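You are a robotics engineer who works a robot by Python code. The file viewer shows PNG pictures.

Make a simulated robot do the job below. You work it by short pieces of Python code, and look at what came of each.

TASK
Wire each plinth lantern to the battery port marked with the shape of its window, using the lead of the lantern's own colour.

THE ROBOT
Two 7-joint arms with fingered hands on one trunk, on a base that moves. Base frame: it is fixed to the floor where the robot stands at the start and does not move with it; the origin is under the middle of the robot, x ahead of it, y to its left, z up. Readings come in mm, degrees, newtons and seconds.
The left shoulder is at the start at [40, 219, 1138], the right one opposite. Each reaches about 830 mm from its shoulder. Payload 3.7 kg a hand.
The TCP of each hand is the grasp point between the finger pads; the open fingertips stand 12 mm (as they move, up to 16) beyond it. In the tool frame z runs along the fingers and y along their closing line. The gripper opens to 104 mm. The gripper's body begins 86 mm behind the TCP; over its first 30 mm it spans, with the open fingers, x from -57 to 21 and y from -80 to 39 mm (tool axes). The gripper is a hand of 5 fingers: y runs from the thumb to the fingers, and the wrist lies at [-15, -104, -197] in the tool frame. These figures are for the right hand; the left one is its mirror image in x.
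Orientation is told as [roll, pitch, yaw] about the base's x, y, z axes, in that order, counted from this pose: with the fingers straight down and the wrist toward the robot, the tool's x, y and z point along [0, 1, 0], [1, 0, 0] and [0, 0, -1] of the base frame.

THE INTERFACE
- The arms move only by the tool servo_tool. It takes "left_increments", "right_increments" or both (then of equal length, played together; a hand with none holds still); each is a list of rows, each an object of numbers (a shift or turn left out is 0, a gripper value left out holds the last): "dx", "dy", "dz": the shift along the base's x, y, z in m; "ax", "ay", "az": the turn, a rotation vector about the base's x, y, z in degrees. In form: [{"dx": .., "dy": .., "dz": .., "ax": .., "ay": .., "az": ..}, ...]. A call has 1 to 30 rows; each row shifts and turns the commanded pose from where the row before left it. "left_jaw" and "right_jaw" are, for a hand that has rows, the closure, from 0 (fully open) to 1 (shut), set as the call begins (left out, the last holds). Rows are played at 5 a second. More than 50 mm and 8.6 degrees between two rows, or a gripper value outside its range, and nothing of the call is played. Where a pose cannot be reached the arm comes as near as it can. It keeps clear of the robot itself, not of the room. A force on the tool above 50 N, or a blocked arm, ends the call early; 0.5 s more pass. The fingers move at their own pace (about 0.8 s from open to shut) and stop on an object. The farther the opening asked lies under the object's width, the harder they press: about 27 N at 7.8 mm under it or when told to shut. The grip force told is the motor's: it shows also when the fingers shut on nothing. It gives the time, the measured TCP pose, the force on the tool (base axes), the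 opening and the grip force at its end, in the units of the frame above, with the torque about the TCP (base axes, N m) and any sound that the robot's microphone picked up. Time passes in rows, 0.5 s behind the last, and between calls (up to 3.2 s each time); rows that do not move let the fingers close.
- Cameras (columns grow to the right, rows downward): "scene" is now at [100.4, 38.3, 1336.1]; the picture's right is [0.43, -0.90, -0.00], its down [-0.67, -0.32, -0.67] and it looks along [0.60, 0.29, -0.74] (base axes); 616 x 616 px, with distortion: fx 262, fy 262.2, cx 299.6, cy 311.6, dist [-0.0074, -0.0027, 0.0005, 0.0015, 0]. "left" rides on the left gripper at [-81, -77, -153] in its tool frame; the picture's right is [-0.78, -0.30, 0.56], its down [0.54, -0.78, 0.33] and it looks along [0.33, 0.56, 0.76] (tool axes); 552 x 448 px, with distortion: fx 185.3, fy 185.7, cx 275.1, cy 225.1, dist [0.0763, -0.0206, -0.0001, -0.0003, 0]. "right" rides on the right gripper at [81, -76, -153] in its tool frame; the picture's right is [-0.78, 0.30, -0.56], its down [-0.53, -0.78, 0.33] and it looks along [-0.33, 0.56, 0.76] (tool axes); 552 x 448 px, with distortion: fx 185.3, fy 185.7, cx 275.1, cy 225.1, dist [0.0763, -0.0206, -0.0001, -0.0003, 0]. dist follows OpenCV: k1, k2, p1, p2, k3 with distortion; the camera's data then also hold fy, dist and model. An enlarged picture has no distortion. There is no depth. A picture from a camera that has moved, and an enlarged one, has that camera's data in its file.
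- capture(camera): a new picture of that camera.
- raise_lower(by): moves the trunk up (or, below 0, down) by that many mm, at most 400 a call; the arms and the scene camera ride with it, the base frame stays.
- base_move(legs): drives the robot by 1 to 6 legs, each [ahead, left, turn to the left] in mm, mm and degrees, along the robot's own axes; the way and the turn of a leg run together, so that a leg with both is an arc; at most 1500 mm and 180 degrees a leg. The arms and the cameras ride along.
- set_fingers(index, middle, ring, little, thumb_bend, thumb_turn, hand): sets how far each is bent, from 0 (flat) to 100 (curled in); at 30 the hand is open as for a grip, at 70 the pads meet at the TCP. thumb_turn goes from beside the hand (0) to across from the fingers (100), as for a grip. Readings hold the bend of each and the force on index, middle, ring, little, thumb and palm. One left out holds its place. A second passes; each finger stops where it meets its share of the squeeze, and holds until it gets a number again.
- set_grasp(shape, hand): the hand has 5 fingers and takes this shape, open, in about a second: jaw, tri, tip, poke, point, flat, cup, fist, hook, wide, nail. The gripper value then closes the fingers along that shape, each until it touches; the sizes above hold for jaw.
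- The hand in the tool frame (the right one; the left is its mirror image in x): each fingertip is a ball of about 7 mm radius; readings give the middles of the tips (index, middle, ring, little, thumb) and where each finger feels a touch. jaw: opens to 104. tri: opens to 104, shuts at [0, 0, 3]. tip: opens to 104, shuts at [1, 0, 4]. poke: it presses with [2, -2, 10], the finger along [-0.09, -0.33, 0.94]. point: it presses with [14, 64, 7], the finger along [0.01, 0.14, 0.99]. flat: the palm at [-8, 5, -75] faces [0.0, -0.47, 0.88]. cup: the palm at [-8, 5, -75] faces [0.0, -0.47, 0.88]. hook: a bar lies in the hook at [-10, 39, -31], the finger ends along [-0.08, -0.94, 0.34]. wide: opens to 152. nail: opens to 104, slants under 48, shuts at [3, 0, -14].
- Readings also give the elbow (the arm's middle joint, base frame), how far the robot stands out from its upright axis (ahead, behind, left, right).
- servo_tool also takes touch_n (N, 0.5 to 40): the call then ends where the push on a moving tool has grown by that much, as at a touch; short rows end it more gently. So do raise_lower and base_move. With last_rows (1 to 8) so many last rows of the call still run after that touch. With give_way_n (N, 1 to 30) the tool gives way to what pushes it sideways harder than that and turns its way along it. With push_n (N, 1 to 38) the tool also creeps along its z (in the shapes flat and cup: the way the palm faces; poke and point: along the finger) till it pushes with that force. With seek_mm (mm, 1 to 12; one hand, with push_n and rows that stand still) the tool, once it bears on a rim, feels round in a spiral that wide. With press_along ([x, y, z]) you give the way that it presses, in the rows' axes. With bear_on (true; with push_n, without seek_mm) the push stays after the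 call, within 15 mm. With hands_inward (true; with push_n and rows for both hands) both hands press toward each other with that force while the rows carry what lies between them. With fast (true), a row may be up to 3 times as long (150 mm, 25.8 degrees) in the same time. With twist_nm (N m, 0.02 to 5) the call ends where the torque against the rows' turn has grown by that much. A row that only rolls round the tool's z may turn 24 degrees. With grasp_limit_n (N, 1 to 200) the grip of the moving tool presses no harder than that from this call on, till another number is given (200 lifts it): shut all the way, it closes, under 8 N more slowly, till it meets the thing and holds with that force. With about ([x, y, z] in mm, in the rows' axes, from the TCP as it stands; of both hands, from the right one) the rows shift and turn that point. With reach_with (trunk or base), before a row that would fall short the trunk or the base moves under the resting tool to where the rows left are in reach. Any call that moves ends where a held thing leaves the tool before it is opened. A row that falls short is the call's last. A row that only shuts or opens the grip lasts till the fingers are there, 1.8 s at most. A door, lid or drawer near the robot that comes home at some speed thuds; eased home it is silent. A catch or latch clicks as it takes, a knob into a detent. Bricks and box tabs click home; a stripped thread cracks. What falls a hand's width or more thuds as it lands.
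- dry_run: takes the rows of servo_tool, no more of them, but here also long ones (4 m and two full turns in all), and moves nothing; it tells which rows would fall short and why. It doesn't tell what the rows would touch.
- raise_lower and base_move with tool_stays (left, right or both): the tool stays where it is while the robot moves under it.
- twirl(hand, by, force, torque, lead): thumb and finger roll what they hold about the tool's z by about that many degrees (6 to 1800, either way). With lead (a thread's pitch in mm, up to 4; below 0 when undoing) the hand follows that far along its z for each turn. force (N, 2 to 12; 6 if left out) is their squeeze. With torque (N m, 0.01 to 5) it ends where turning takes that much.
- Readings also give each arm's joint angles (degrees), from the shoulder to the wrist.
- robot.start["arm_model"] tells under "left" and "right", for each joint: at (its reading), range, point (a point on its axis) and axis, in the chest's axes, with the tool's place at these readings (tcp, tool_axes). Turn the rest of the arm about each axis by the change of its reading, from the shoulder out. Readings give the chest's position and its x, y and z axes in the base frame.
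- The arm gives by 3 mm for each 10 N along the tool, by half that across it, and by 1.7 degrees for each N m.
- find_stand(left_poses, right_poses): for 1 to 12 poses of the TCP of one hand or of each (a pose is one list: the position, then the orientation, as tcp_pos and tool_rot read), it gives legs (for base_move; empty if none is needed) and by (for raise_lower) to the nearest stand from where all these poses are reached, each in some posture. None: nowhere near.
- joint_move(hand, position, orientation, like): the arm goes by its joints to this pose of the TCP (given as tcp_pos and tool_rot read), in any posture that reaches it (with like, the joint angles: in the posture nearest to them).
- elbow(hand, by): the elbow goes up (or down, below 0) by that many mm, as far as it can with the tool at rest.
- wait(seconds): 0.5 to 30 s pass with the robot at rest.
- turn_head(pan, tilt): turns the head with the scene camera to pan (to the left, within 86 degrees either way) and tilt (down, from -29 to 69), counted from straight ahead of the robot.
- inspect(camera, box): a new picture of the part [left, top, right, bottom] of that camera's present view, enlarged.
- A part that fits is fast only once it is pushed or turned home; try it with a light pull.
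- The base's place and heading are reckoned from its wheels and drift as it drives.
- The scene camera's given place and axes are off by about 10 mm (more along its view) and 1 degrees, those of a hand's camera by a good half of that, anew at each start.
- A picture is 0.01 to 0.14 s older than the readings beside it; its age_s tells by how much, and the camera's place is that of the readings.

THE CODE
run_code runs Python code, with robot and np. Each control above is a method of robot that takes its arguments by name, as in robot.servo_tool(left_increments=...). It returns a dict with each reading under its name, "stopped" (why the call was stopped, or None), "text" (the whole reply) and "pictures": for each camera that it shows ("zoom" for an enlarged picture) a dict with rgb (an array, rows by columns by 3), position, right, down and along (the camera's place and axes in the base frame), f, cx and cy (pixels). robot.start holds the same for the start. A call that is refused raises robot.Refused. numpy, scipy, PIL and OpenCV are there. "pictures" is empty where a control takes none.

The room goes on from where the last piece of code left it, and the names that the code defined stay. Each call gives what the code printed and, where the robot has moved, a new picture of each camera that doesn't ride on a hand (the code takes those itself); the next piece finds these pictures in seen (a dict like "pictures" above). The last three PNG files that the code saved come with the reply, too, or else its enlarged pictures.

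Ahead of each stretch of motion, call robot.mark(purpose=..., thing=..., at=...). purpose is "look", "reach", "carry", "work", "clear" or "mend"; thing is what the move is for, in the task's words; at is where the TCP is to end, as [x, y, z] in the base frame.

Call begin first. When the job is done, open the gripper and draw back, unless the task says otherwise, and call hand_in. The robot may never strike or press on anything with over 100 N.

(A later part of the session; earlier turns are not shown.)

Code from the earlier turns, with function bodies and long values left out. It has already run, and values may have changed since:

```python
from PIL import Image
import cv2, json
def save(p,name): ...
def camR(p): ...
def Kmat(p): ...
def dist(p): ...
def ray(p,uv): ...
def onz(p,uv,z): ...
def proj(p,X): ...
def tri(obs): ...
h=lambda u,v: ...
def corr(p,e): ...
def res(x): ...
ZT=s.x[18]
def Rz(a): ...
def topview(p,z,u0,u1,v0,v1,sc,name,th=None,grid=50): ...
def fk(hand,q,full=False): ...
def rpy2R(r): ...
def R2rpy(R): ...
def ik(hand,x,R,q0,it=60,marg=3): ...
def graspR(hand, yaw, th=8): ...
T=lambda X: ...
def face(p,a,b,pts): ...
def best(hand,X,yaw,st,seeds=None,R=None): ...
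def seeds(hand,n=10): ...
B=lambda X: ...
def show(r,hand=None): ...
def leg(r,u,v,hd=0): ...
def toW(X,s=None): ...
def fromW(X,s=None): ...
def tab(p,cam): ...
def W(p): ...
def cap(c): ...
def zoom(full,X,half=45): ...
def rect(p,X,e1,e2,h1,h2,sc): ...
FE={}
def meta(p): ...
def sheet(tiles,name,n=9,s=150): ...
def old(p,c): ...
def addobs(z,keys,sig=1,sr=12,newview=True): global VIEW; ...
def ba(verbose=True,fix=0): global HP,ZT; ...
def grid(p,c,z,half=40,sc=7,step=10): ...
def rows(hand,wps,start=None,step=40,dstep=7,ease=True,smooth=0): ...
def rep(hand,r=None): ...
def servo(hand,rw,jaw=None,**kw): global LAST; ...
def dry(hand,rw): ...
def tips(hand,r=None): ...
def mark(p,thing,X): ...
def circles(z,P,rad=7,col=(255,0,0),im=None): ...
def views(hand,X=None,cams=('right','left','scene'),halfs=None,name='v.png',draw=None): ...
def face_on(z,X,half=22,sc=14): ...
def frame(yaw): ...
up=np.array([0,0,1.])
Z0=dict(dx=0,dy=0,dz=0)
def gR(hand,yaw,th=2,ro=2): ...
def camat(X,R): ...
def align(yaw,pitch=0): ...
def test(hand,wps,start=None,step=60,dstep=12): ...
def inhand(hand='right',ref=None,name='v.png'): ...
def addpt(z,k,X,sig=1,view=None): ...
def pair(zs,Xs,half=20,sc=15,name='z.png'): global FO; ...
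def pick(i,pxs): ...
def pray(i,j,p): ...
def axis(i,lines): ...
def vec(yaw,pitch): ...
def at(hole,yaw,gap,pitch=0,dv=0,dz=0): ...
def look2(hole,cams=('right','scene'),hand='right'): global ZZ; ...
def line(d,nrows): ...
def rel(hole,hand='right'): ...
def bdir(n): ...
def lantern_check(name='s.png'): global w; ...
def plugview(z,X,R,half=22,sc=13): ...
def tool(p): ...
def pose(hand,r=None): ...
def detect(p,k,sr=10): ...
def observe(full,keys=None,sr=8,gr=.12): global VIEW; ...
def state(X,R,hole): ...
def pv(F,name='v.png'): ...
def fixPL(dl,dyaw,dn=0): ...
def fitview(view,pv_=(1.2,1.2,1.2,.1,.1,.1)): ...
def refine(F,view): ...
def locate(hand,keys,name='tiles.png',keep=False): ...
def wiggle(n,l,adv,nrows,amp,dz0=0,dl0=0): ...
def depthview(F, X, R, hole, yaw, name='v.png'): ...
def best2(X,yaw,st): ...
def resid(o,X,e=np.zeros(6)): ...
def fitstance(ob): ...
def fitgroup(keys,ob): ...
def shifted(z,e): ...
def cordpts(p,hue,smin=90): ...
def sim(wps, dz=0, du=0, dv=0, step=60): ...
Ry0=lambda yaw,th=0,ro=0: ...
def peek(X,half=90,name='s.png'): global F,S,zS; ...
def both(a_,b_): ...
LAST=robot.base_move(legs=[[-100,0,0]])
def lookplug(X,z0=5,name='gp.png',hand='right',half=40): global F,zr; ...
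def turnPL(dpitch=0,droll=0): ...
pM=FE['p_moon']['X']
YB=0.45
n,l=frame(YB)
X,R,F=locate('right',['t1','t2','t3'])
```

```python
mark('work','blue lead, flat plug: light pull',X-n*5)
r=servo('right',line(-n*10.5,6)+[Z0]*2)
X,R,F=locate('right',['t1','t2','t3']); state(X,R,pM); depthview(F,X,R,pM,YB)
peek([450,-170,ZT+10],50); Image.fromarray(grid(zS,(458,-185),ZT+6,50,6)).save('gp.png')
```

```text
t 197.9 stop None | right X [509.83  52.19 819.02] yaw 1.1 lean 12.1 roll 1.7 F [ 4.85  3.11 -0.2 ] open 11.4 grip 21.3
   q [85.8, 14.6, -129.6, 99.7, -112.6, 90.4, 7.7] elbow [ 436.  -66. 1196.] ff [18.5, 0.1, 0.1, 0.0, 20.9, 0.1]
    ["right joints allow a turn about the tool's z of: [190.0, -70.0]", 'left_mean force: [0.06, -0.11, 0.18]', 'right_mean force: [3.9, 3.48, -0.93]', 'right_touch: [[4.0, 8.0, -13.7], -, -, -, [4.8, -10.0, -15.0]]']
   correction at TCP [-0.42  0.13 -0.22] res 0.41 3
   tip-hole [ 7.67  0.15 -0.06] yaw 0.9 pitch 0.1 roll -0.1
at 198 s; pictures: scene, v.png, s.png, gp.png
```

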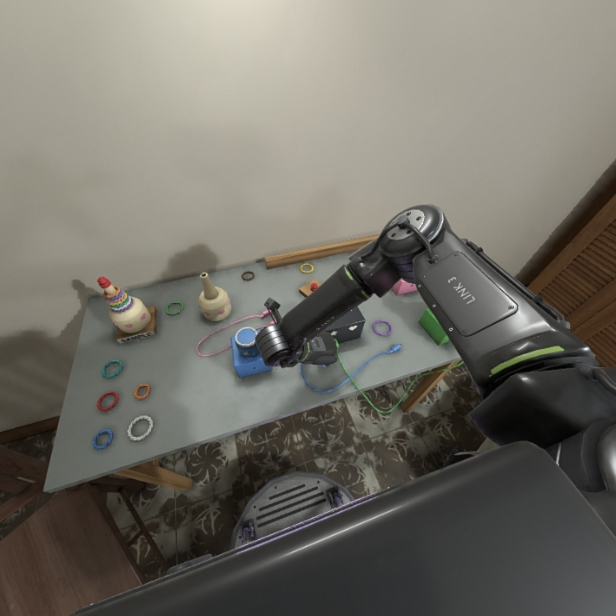

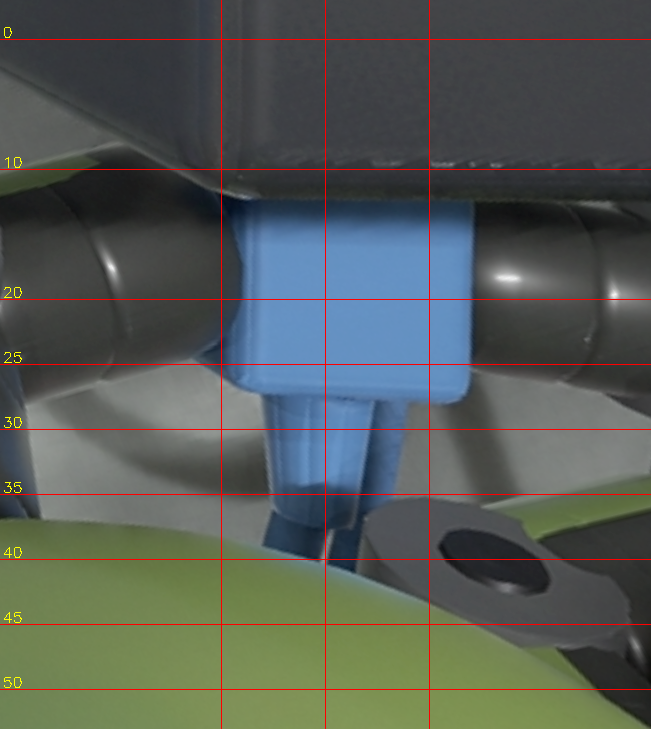

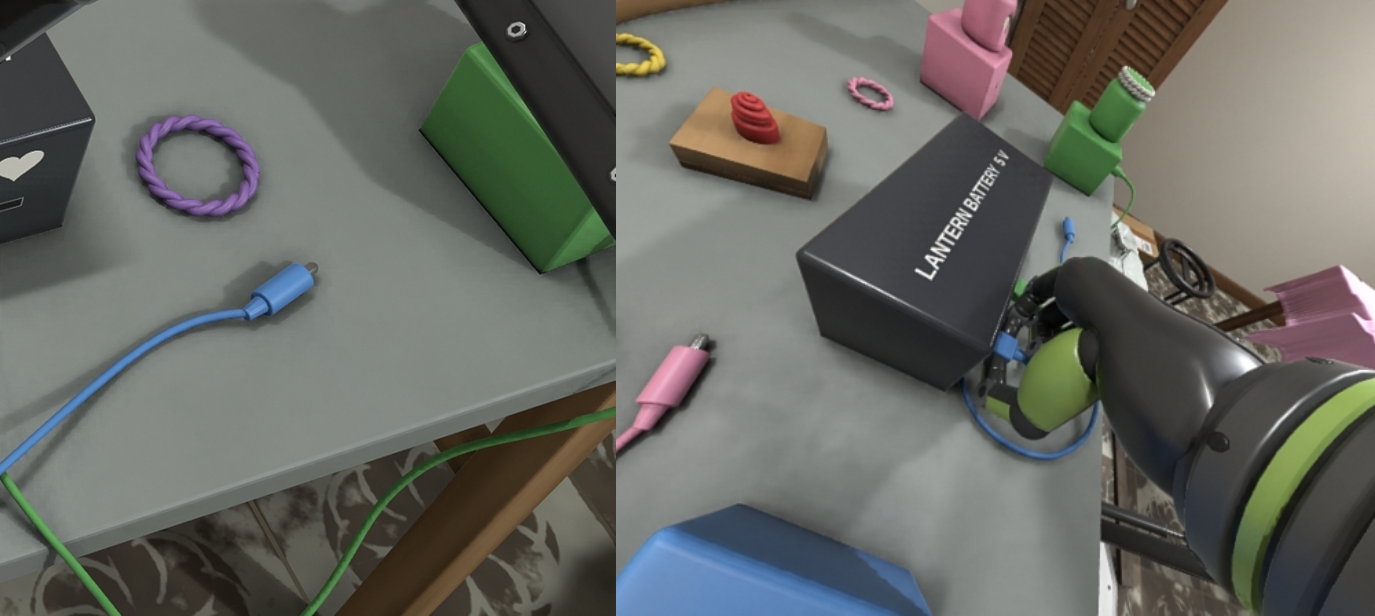

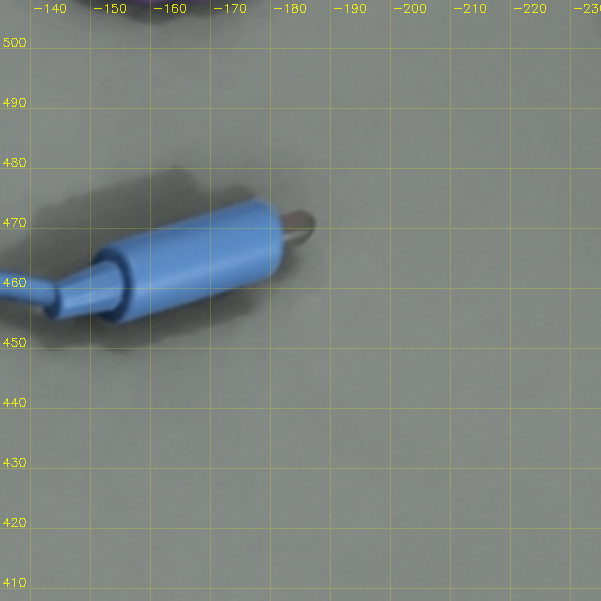

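```python
X,R=pose('right'); c=np.array([464.5,-166,0.]); n,l=frame(-73); Rg=Ry0(-73,5,0); g=c-n*(3.5+1.7)
P1=[(X+[-6,0,20],None),(X+[-25,-10,65],Ry0(-2,8,0)),([465,-70,880],Ry0(-40,5,0)),(g+up*850,Rg),(g+up*814,Rg)]
test('right',P1+[(g+up*791,Rg)])
mark('clear','blue lead, flat plug',X+[-25,-10,65])
r=servo('right',[Z0]*3+rows('right',P1[:1],step=10,ease=False),jaw=0.72)
mark('reach','blue lead, round plug',g+up*792)
r=servo('right',rows('right',P1[1:],step=26,dstep=7,smooth=1),jaw=0.81)
lookplug([465,-168,ZT+6],6); print(tips('right')[[0,4]])
```

```text
9 every row is in reach
t 201.1 stop None | right X [503.14  51.88 838.74] yaw 0.9 lean 12.0 roll 1.7 F [-0.66  0.54 -1.4 ] open 29.0 grip 0.0
   q [88.0, 15.7, -128.6, 103.5, -111.1, 92.2, 8.7] elbow [ 435.  -72. 1206.] ff [0.1, 0.1, 0.0, 0.0, 0.0, 0.1]
    ["right joints allow a turn about the tool's z of: [190.0, -70.0]"]
t 204.7 stop None | right X [ 462.35 -163.17  814.81] yaw -72.9 lean 5.2 roll 0.1 F [-0.51 -0.57  0.7 ] open 19.5 grip 0.0
   q [84.2, 46.8, -124.1, 82.1, -81.3, 88.2, 18.0] elbow [ 352. -220. 1195.] ff [0.0, 0.0, 0.0, 0.0, 0.0, 0.0]
    ["right joints allow a turn about the tool's z of: [150.0, -120.0]"]
[[ 446.82 -169.76  828.94]
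 [ 479.25 -158.2   830.08]]
at 205 s; pictures: scene, gp.png
```

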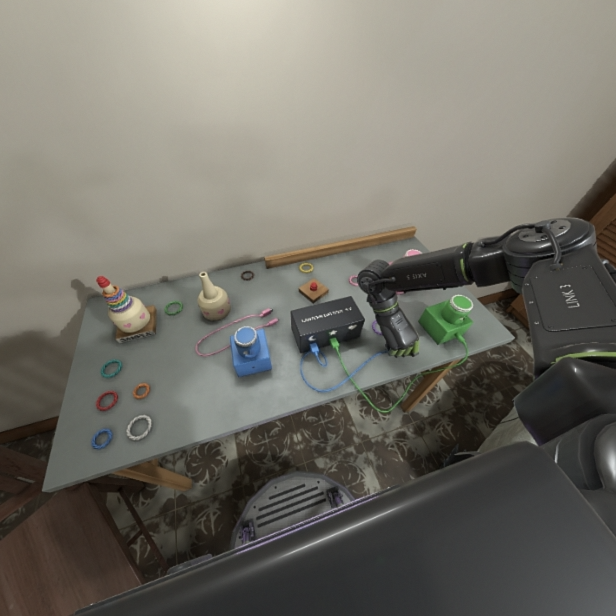

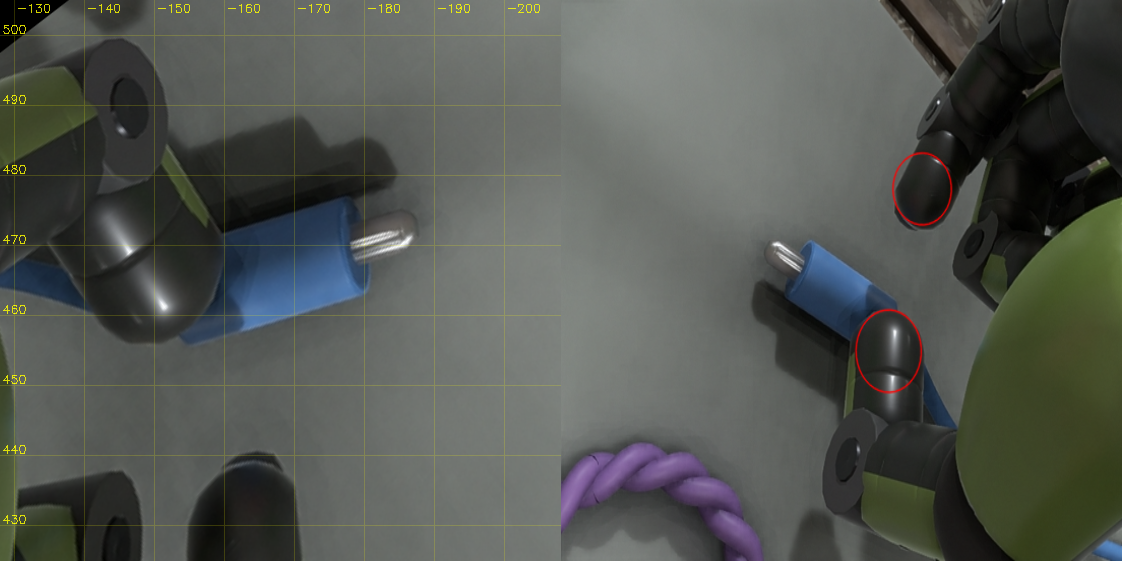

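```python
r=servo('right',line([2.3,.8,-9],2)+line([0,0,-8],2)+line([0,0,-10],6),touch_n=2.5); print(tips('right')[[0,4]])
if abs(pose('right')[0][2]-792.5)<2.8:
    r=servo('right',[Z0]*5,jaw=1.0,push_n=3,grasp_limit_n=5); print(r['right_fingertips'])
lookplug([465,-168,ZT+6],6,half=30); X0_,R0_=tool(F); print(X0_); ZR0=zoom(F,X0_+R0_@np.array([18,0,-10.]),44); Image.fromarray(grid(ZR0,(466,-168),ZT+6,30,11)).save('gp.png')
```

```text
t 207.1 stop stopped in row 10 (right hand): the force on the tool changed by as much as was asked; the commanded pose now lies on the row's line, as far along as the tool got | right X [ 463.66 -161.07  791.4 ] yaw -72.9 lean 5.2 roll 0.0 F [-0.12  0.57  0.6 ] open 19.9 grip 0.1
   q [80.9, 44.7, -123.9, 78.3, -81.6, 86.1, 16.9] elbow [ 358. -212. 1180.] ff [0.1, 0.0, 0.1, 0.0, 0.3, 0.0]
    ["right joints allow a turn about the tool's z of: [150.0, -120.0]", "stopped in row 10 (right hand): the force on the tool changed by as much as was asked; the commanded pose now lies on the row's line, as far along as the tool got"]
[[ 448.11 -167.65  805.52]
 [ 480.54 -156.1   806.68]]
t 208.8 stop None | right X [ 463.51 -161.1   791.01] yaw -72.9 lean 5.2 roll 0.0 F [-0.41 -0.28  2.9 ] open 8.8 grip 5.2
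   q [80.8, 44.7, -123.8, 78.2, -81.7, 86.0, 16.8] elbow [ 359. -209. 1181.] ff [6.9, 0.0, 0.0, 0.1, 5.4, 0.0]
    ["right joints allow a turn about the tool's z of: [150.0, -120.0]", 'left_mean force: [-0.16, 0.07, 0.09]', 'right_mean force: [0.28, 0.11, 2.55]', 'right_touch: [[3.7, 7.3, -12.1], -, -, -, [2.0, -7.0, -13.8]]']
[[3.5, 10.3, -14.0], [-8.8, -3.3, -56.6], [-25.2, -6.7, -63.0], [-35.9, -6.5, -67.6], [3.0, -13.1, -14.9]]
[ 463.51 -161.1   791.01]
at 209 s; pictures: scene, gp.png
```

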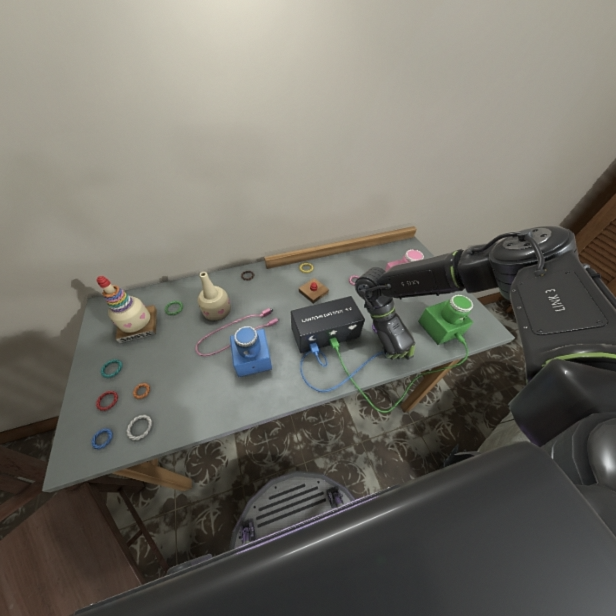

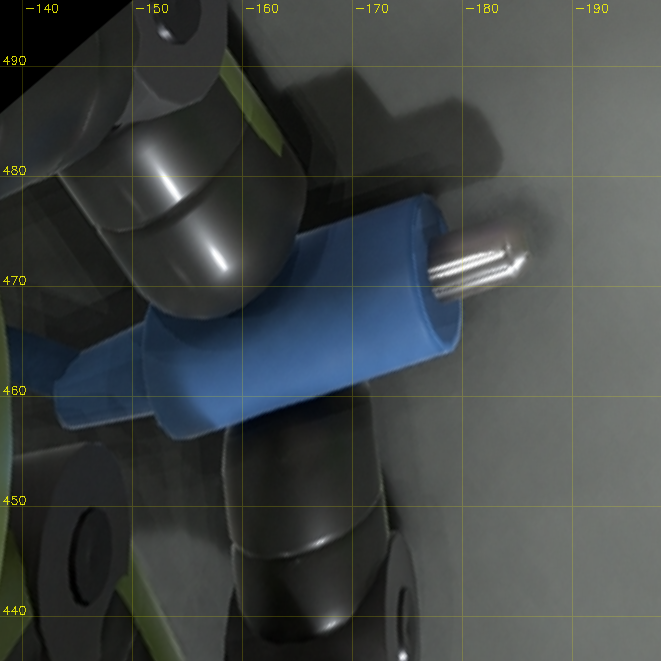

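```python
import inspect as _i
S=cap('scene'); F=cap('right')
Image.fromarray(np.hstack([cv2.resize(S['rgb'],(900,900)),cv2.resize(F['rgb'],(1109,900))])).save('s.png')
X,R=tool(F); print(X,X0_); print(LAST['text'])
save(ZR0,'z.png')
for k in FE: print(k,np.round(FE[k]['X'],1))
```

```text
[ 463.51 -161.1   791.01] [ 463.51 -161.1   791.01]
time: 208.8
left_tcp_pos: [199.4, 618.5, 1223.4]
left_tool_rot: [-0.1, 0.1, 18.4]
left_wrist_force: [0.2, 0.5, -0.5]
left_mean force: [-0.16, 0.07, 0.09]
left_moment: [-0.01, 0.01, 0.01]
left_opening: 103.8
left_grasp_force: 0.1
left_shape: jaw
left_bend: [30.0, 30.0, 30.0, 30.0, 30.0, 97.0]
left_finger forces: [0.0, 0.0, 0.1, 0.0, 0.0, 0.0]
left_fingertips: [[-6.0, 58.5, 3.5], [11.1, 58.9, 4.1], [27.3, 59.3, -0.2], [42.9, 57.0, -19.3], [-0.2, -58.9, 2.4]]
left_joint angles: [21.1, 100.4, 26.7, 136.0, 104.4, -90.0, 49.7]
left_elbow: [-121.8, 750.4, 1296.4]
right_tcp_pos: [490.2, -5.6, 792.1]
right_tool_rot: [5.0, -0.2, -144.3]
right_wrist_force: [-0.3, -0.4, 2.9]
right_mean force: [0.28, 0.11, 2.55]
right_moment: [0.0, 0.02, 0.04]
right_opening: 8.8
right_grasp_force: 5.2
right_shape: nail
right_bend: [75.0, 99.0, 100.0, 100.0, 50.0, 100.0]
right_finger forces: [6.9, 0.0, 0.0, 0.1, 5.4, 0.0]
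right_fingertips: [[3.5, 10.3, -14.0], [-8.8, -3.3, -56.6], [-25.2, -6.7, -63.0], [-35.9, -6.5, -67.6], [3.0, -13.1, -14.9]]
right_touch: [[3.7, 7.3, -12.1], -, -, -, [2.0, -7.0, -13.8]]
right_joint angles: [80.8, 44.7, -123.8, 78.2, -81.7, 86.0, 16.8]
right_elbow: [407.0, -83.4, 1181.1]
right joints allow a turn about the tool's z of: [150.0, -120.0]
trunk travel left (down, up): [-465.0, 6.0]
robot x, y, heading: [10.7, 235.3, 18.7]
stands out: [530.0, 294.0, 603.0, 506.0]
chest position: [12.5, 236.4, 1228.2]
chest axes: [[0.9486, 0.3164, -0.0012], [-0.3164, 0.9486, -0.0005], [0.001, 0.0009, 1.0]]
head pan, tilt: [-17.9, 52.0]
purple [ 538.3 -164.5  803.1]
pinkring [ 736.6 -174.1  803. ]
yellow [848.4 -36.7 803.1]
brown [874. 168. 803.]
greenring [801.6 414.  803.2]
teal [637.5 575.7 803.1]
red [547.9 575.7 803.1]
orange [548.  496.  802.9]
bluering [458.2 575.4 803.1]
white [459.1 496.  803.3]
s_moon [526.9  56.9 860.4]
p_moon [526.7  52.8 832.4]
s_star [527.3  -2.1 861.6]
p_star [527.2  -2.1 832.4]
s_heart [527.7 -57.1 863.2]
p_heart [527.6 -57.  832.4]
h_B [509.7 216.6 832.4]
h_P [ 638.9 -317.2  832.4]
h_G [ 437.5 -328.7  832.4]
t1 [572.   52.  882.6]
t2 [572.1  -2.1 882.6]
t3 [572.3 -60.2 882.5]
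at 209 s; pictures: z.png
```

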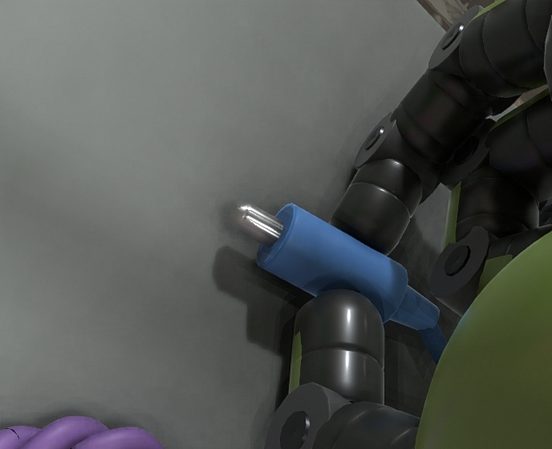

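View s.png

```text
The path s.png is not an absolute path, it should start with `/`. Maybe you meant /s.png?
```

```python
import os; print(os.getcwd())
Image.fromarray(np.hstack([cv2.resize(S['rgb'],(900,900)),cv2.resize(F['rgb'],(1109,900))])).save('s.png')
```

```text
/workdir/runs/start0
at 209 s; pictures: none, as the robot has not moved
```

```python
Image.fromarray(np.hstack([cv2.resize(S['rgb'],(900,900)),cv2.resize(F['rgb'],(1108,900))])).save('s2.png')
z=zoom(S,[480,20,ZT],130); save(z,'z2.png')
```

```text
at 209 s; pictures: z2.png
```

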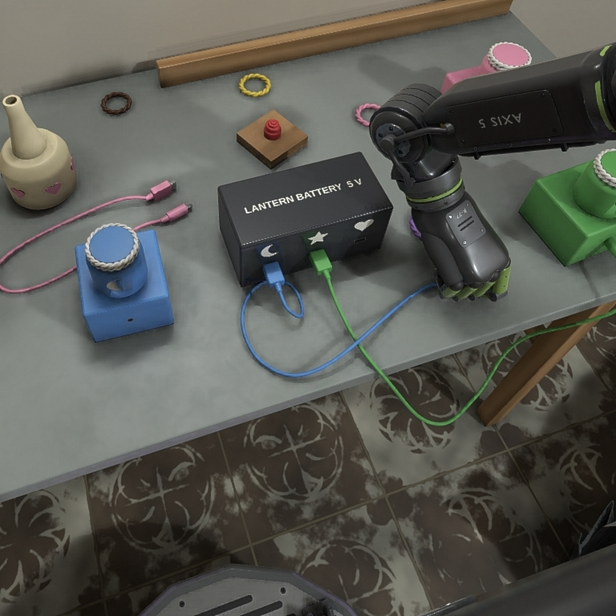

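```python
z=zoom(S,[440,20,ZT],55); save(z,'z2.png')
PL=dict(tip=R0_.T@(np.array([473.6,-186.2,ZT+6])-X0_), ax=R0_.T@frame(-73)[0], up=R0_.T@up); print(PL)
hB=FE['h_B']['X']
g=at(hB,-3.2,40,0); print(g[0])
wps=[(X0_+[0,0,24],R0_),([455,-120,900],Ry0(-60,5)),([445,20,930],Ry0(-30,5)),([435,150,890],Ry0(-8,5)),at(hB,-3.2,40,15),at(hB,-3.2,5),at(hB,-3.2,-10)]
test('right',wps)
```

```text
{'tip': array([ 28.2 ,  -2.27, -12.39]), 'ax': array([1.  , 0.  , 0.09]), 'up': array([ 0.09,  0.  , -1.  ])}
[442.77 218.02 817.52]
10 every row is in reach
at 209 s; pictures: scene, z2.png
```

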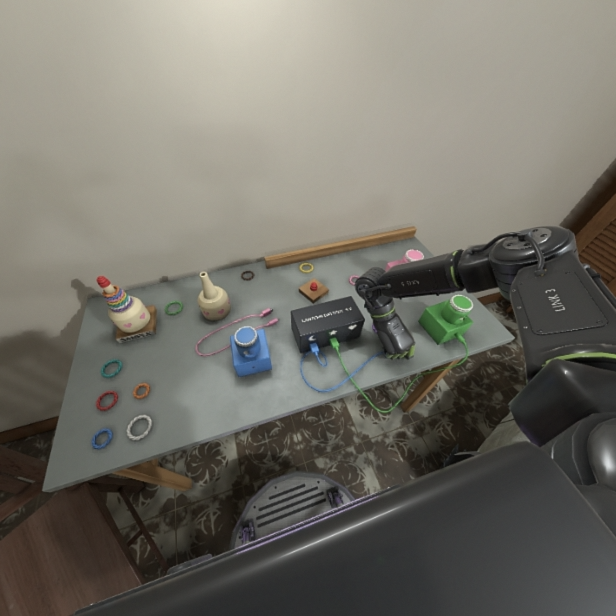

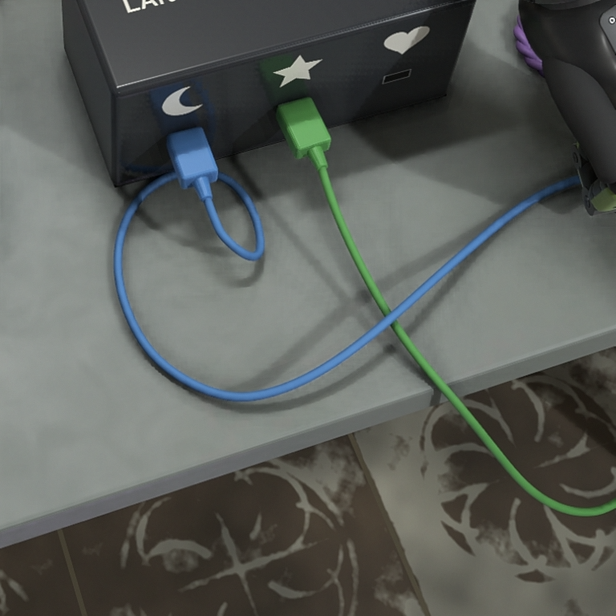

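```python
mark('carry','blue lead round plug to the blue lantern',at(hB,-3.2,-10)[0])
servo('right',line([0,0,24],3)+[Z0],jaw=1,grasp_limit_n=6)
servo('right',line([-3,6,24],3),jaw=1,grasp_limit_n=13)
F=cap('right'); pv(F)
```

```text
t 210.4 stop None | right X [ 462.63 -161.37  814.59] yaw -73.0 lean 5.2 roll 0.0 F [ 0.06 -0.13  0.5 ] open 7.5 grip 5.9
   q [83.8, 46.5, -123.4, 81.7, -81.5, 88.5, 18.0] elbow [ 353. -221. 1192.] ff [5.5, 0.0, 0.0, 0.1, 5.4, 0.0]
    ["right joints allow a turn about the tool's z of: [150.0, -120.0]", 'right_touch: [[2.9, 5.1, -13.9], -, -, -, [2.8, -7.9, -15.3]]']
t 211.4 stop None | right X [ 462.03 -154.51  838.61] yaw -73.0 lean 5.2 roll -0.1 F [ 0.25 -0.19 -0.4 ] open 7.4 grip 12.8
   q [86.7, 48.2, -122.8, 86.0, -81.1, 90.9, 20.2] elbow [ 349. -227. 1203.] ff [11.3, 0.0, 0.1, 0.0, 11.4, 0.1]
    ["right joints allow a turn about the tool's z of: [150.0, -130.0]", 'right_touch: [[4.3, 5.0, -13.3], -, -, -, [2.9, -6.4, -14.0]]']
at 211 s; pictures: scene, v.png
```

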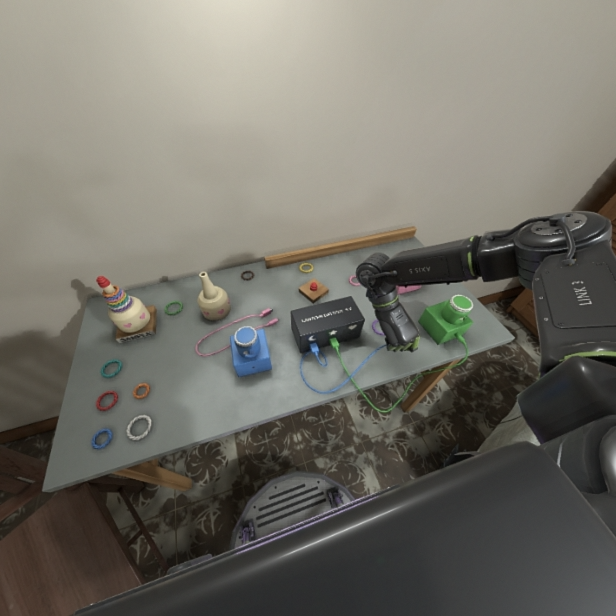

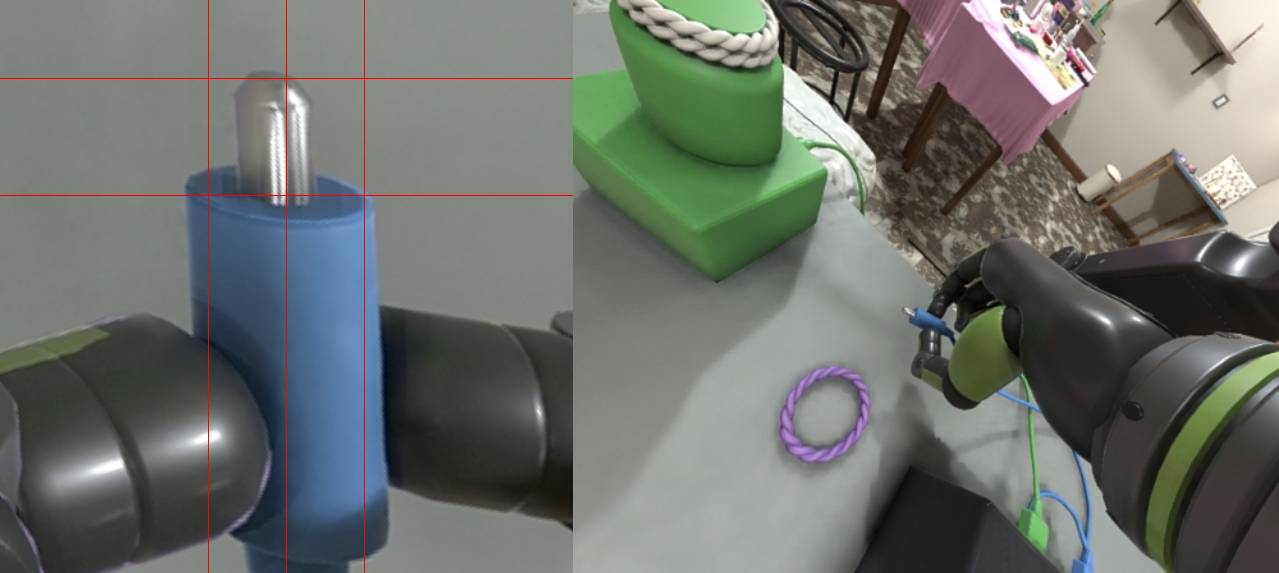

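```python
wps=[([450,-115,895],Ry0(-58,5)),([438,20,925],Ry0(-28,6)),([432,150,885],Ry0(-8,12)),at(hB,-3.2,38,17)]
servo('right',rows('right',wps,step=36,dstep=6,smooth=2)+[Z0],jaw=1)
X,R,F=locate('right',['h_B','t1','t2','t3','p_heart','s_moon','s_star'] )
pv(F)
```

```text
t 215.8 stop None | right X [448.88 216.86 810.33] yaw -2.9 lean 21.8 roll 0.1 F [ 0.09 -0.03  0.2 ] open 7.4 grip 13.4
   q [69.9, -8.1, -117.2, 87.6, -116.7, 108.1, 25.5] elbow [ 414.   61. 1112.] ff [11.8, 0.0, 0.1, 0.1, 11.5, 0.0]
    ["right joints allow a turn about the tool's z of: [190.0, -100.0]", 'right_touch: [[4.5, 5.2, -13.9], -, -, -, [2.3, -6.9, -14.8]]']
   correction at TCP [ 0.23  0.13 -0.51] res 1.04 7
at 216 s; pictures: scene, tiles.png, v.png
```

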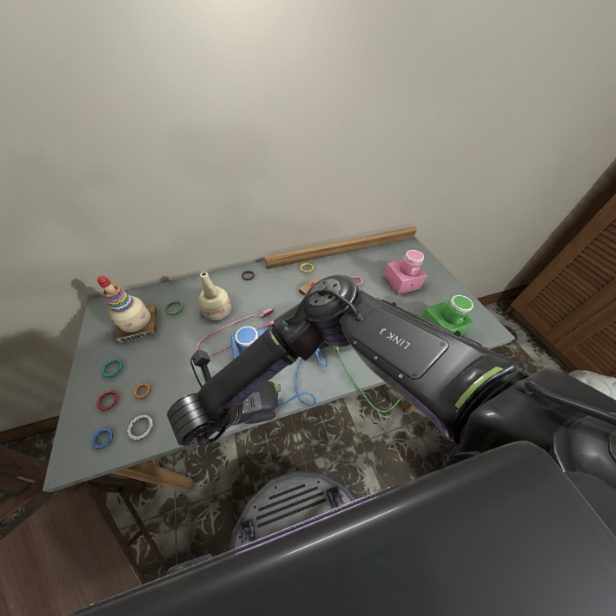

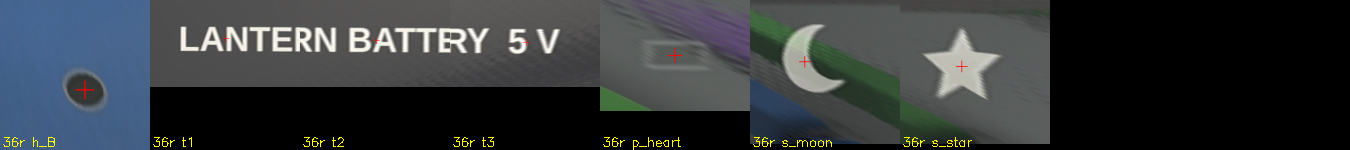

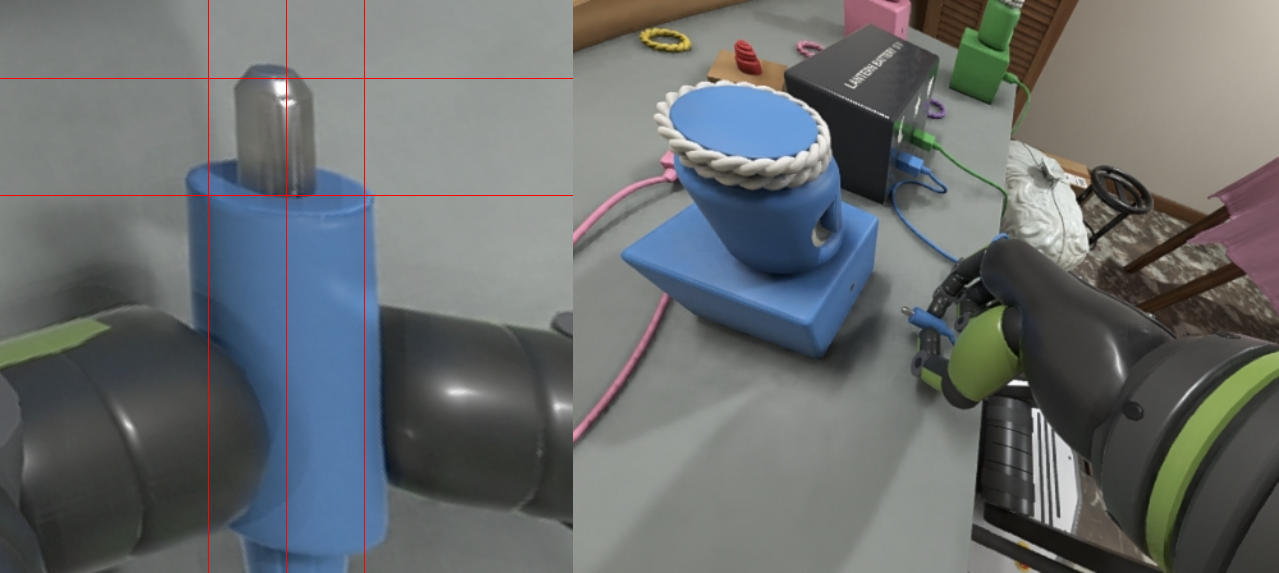

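```python
Xr,Rr_=X,R
FL=cap('left'); tipW=X+R@PL['tip']; zl=zoom(FL,tipW,40); S=cap('scene'); zs=zoom(S,tipW,50)
Image.fromarray(np.hstack([cv2.resize(FL['rgb'],(759,616)),cv2.resize(zl['rgb'],(616,616)),zs['rgb']])).save('s2.png')
print(zl['rgb'].shape, W(FL)['position'] if isinstance(W(FL),dict) else W(FL))
```

```text
(449, 552, 3) [ 310.53  444.28 1369.68]
at 216 s; pictures: s2.png
```

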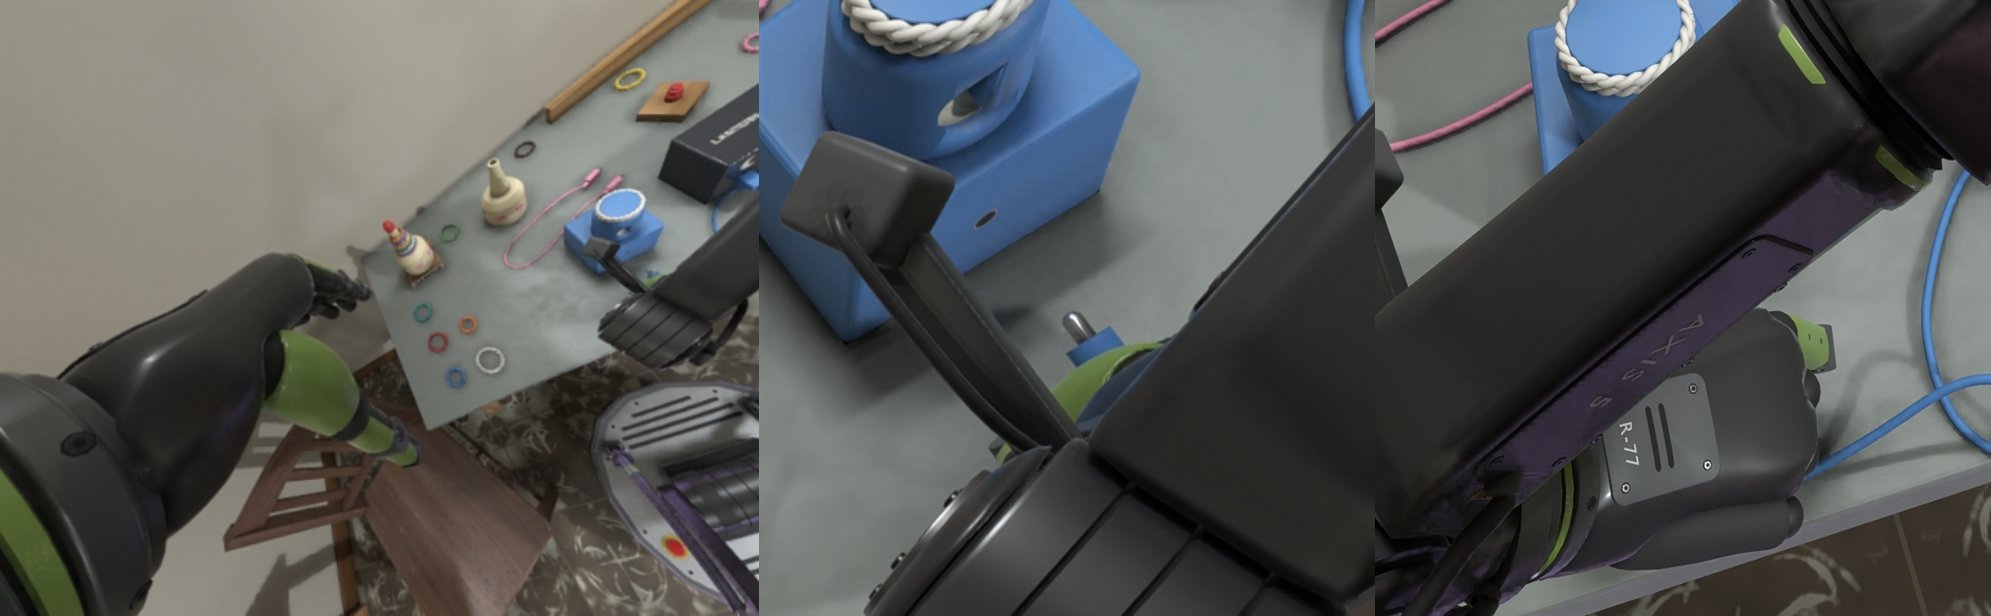

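```python
zr1=zoom(F,tipW,44); zr2=zoom(F,hB,44)
ZZ=[zr1,zl]
FO={}; rowsI=[]
def pair2(zss,Xs,half=14,sc=20,name='z.png'):
    global FO
    FO={}; rowsI=[]
    for i,(zs_,X_) in enumerate(zip(zss,Xs)):
        ims=[]
        for j,z in enumerate(zs_):
            im,a,b=face_on(z,X_,half,sc); im=(255*(im/255.)**.75).astype(np.uint8); FO[i,j]=(z,np.array(X_),a,b,sc,half*sc)
            cv2.drawMarker(im,(half*sc,half*sc),(255,0,0),0,12); ims.append(im)
        rowsI.append(np.hstack(ims))
    Image.fromarray(np.vstack(rowsI)).save(name)
X1,R1=tool(F); tip1=X1+R1@PL['tip']
pair2([[zr1,zl],[zr2,zl]],[tip1,hB]); print(tip1,hB,W(F)['position'])
```

```text
[470.51 218.03 832.33] [509.74 216.59 832.44] [472.95 297.61 982.8 ]
at 216 s; pictures: z.png
```

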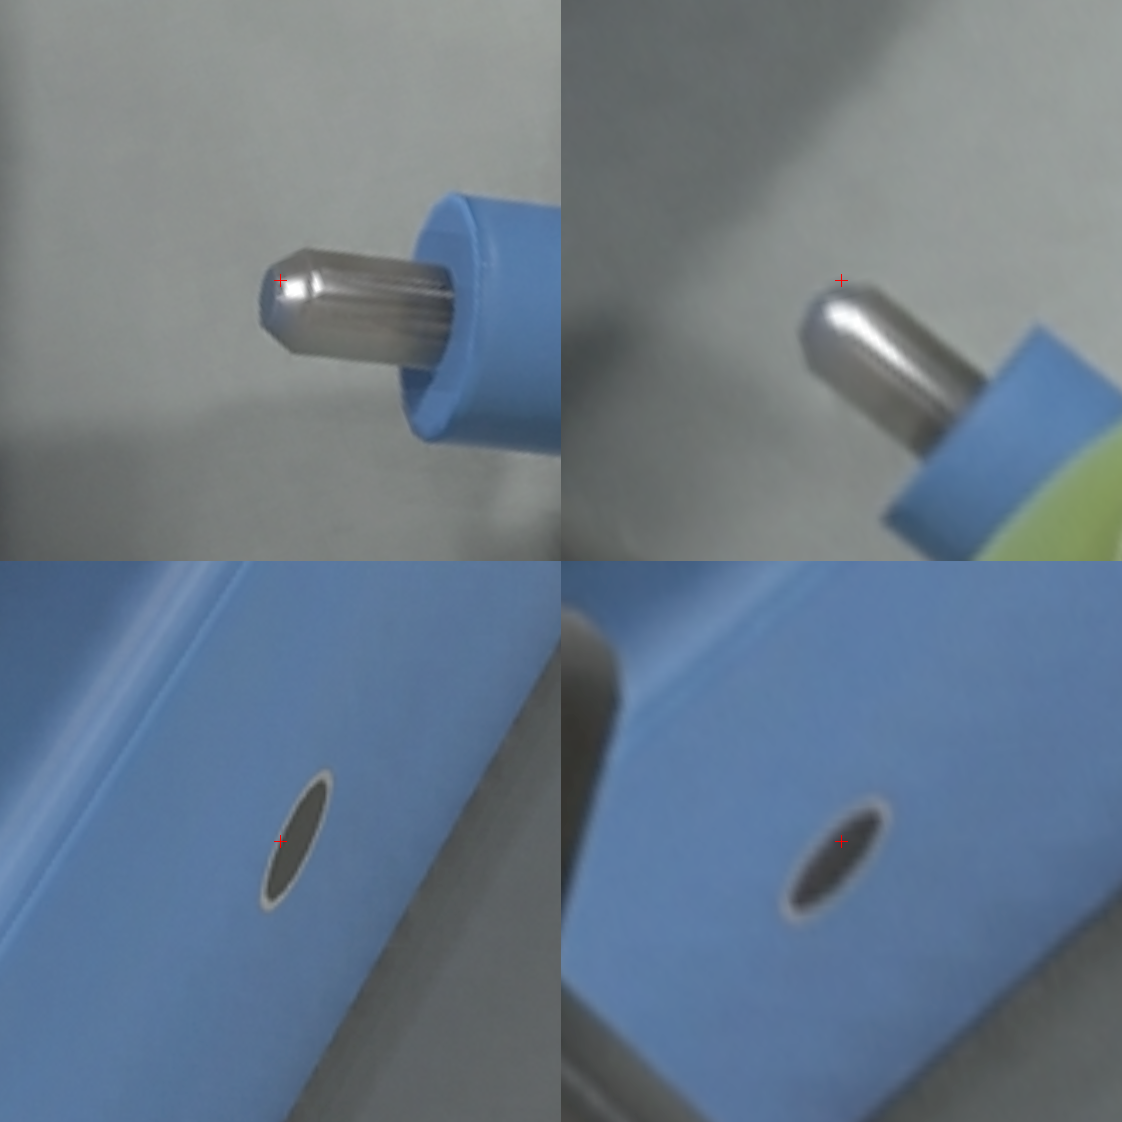

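```python
t_=pick(0,[(268,295),(818,307)]); s_=pick(0,[(443,318),(961,421)]); h_=pick(1,[(297,841),(836,860)])
print(t_,s_,h_)
t_,s_,h_=[np.array(v[0] if isinstance(v,tuple) else v) for v in (t_,s_,h_)]
print('tip-hole',t_-h_,'pred',tip1-hB,'tip-shoulder',t_-s_)
print('tool',R1.T@(t_-X1),R1.T@(s_-X1),PL['tip'])
# diameter based range
w=W(F); d=np.linalg.norm(tip1-w['position']); print('range',d,'apparent dia',np.hypot(457-430,193-442)/20)
```

```text
(array([470.98, 219.13, 831.74]), [0.5, 0.5]) (array([462.16, 219.22, 829.07]), [0.4, 0.4]) (array([507.3 , 219.77, 838.37]), [0.4, 0.4])
tip-hole [-36.32  -0.64  -6.63] pred [-39.23   1.44  -0.11] tip-shoulder [ 8.82 -0.09  2.67]
tool [ 28.36  -3.39 -11.69] [ 19.19  -3.03 -12.49] [ 28.2   -2.27 -12.39]
range 170.24368221936862 apparent dia 12.52297887884508
at 216 s; pictures: none, as the robot has not moved
```

```python
t2=pick(0,[(252,295),(823,288)]); print('bias corrected',t2[0]-hB,t2[1], R1.T@(t2[0]-X1))
def inhand_view(z,X,R,c_tool,half=20,sc=25):
    w=W(z); C=X+R@c_tool; d=C-w['position']; d/=np.linalg.norm(d); ax=R@PL['ax']; b=-(ax-d*(ax@d)); b/=np.linalg.norm(b); a=np.cross(b,d)
    im=rect(z,C,a,b,half*.6,half,sc).copy(); im=(255*(im/255.)**.75).astype(np.uint8); H_,W_=im.shape[:2]
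    cv2.line(im,(W_//2,0),(W_//2,H_),(255,0,0),1); cv2.line(im,(0,H_//2),(W_,H_//2),(255,0,0),1); return im
c=PL['tip']-PL['ax']*16
Image.fromarray(np.hstack([inhand_view(ZR0,X0_,R0_,c),inhand_view(zr1,X1,R1,c)])).save('z.png')
```

```text
bias corrected [-37.87   1.02  -2.81] [0.2, 0.2] [28.47 -1.92 -9.37]
at 216 s; pictures: z.png
```

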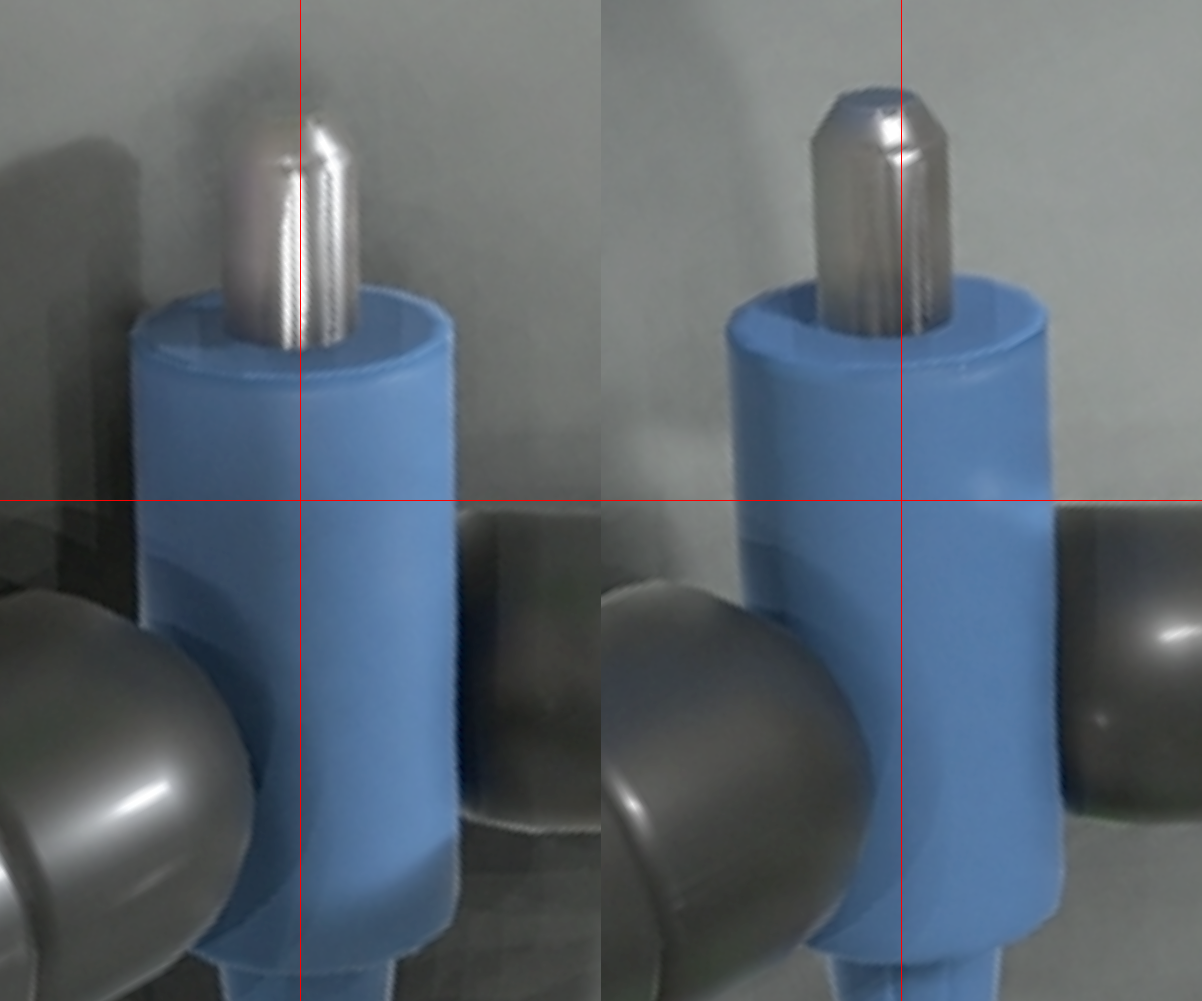

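```python
w=W(zr1); C=X1+R1@c; d=C-w['position']; rg=np.linalg.norm(d); d/=rg; ax=R1@PL['ax']; b=-(ax-d*(ax@d)); b/=np.linalg.norm(b); a=np.cross(b,d)
P=C+a*(878-901)/25+b*(98-500)/25; ray=P-w['position']; ray/=np.linalg.norm(ray)
# keep the same range as the predicted tip, plus 2.1
P=w['position']+ray*(np.linalg.norm(tip1-w['position'])+2.1)
print('a',a,'new tip',R1.T@(P-X1),PL['tip'],'to hole',P-hB)
PL['tip']=R1.T@(P-X1)
axn=ax-a*np.tan(np.radians(2.3)); PL['ax']=R1.T@(axn/np.linalg.norm(axn))
# keep the hand's roll: recompute up so that the tool y stays level
PL['up']=PL['up']-PL['ax']*(PL['up']@PL['ax']); PL['up']/=np.linalg.norm(PL['up'])
state(X1,R1,hB); state(Xr,Rr_,hB)
# face yaw from the plinth's top edges
zz=zoom(F,[530,217,862],90); Image.fromarray(grid(zz,(535,217),ZT+62,70,7)).save('z.png')
```

```text
a [-0.18 -0.87  0.46] new tip [ 27.95  -2.02 -10.08] [ 28.2   -2.27 -12.39] to hole [-38.62   1.16  -2.35]
   tip-hole [-38.62   1.16  -2.35] yaw -0.9 pitch 15.5 roll -0.6
   tip-hole [-38.41   1.23  -2.82] yaw -1.1 pitch 15.6 roll -0.6
at 216 s; pictures: z.png
```

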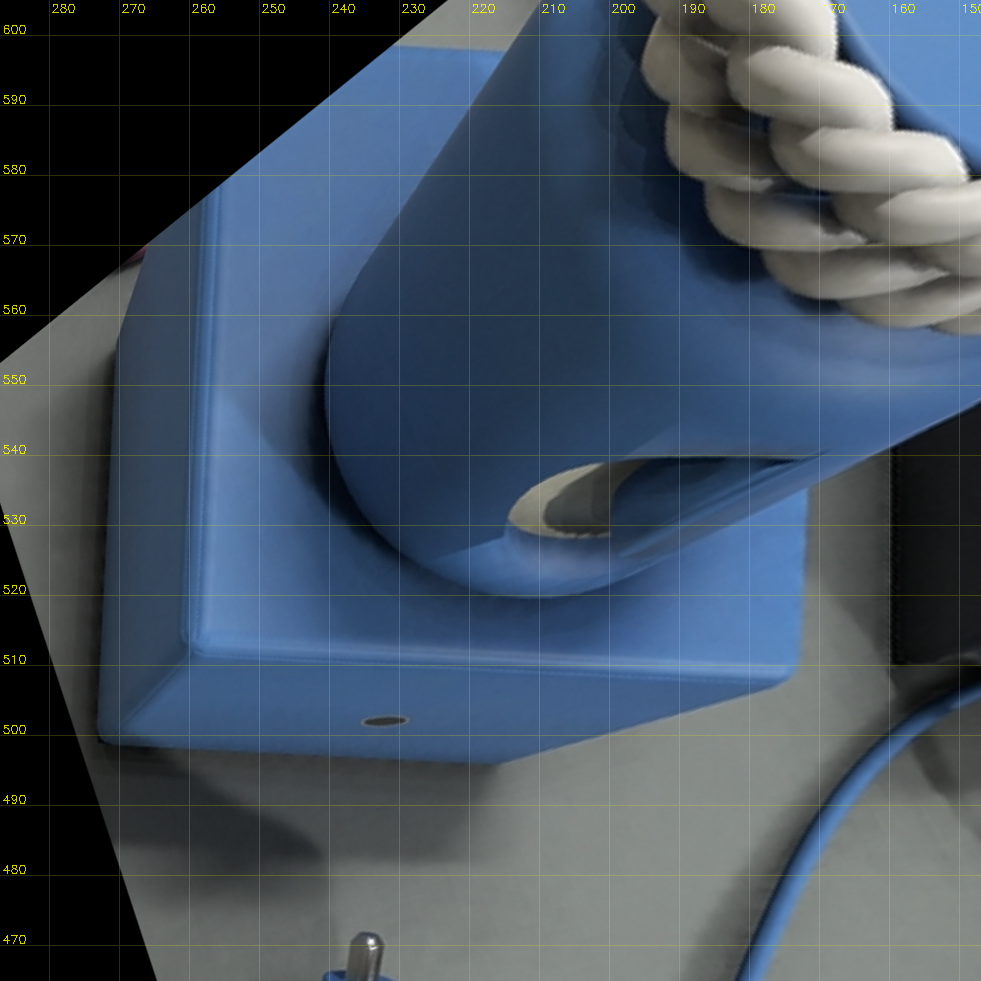

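```python
YB=-2.6
servo('right',rows('right',[at(hB,YB,16,5),at(hB,YB,5,0)],start=(Xr,Rr_),step=12,dstep=4)+[Z0],jaw=1)
X,R,F=locate('right',['t1','t2','t3'] ); state(X,R,hB); X1,R1=tool(F); state(X1,R1,hB)
FL=cap('left'); tip1=X1+R1@PL['tip']; zl=zoom(FL,tip1,40); zr1=zoom(F,tip1,44)
pair2([[zr1,zl]],[tip1],half=18,sc=18)
```

```text
t 217.5 stop None | right X [478.55 217.27 819.25] yaw -4.5 lean 6.4 roll 0.1 F [-0.41 -0.28 -0.9 ] open 7.1 grip 12.7
   q [67.6, -4.5, -104.1, 77.1, -114.1, 111.2, 3.6] elbow [ 413.   41. 1104.] ff [11.7, 0.0, 0.0, 0.0, 11.6, 0.1]
    ["right joints allow a turn about the tool's z of: [210.0, -120.0]", 'right_touch: [[3.9, 5.1, -14.0], -, -, -, [3.1, -6.8, -15.2]]']
   correction at TCP [-1.26 -0.36 -0.08] res 0.47 3
   tip-hole [-5.71  0.32 -0.15] yaw -2.5 pitch 0.0 roll -0.1
   tip-hole [-4.46  0.6  -0.06] yaw -2.6 pitch 0.0 roll -0.1
at 218 s; pictures: scene, tiles.png, z.png
```

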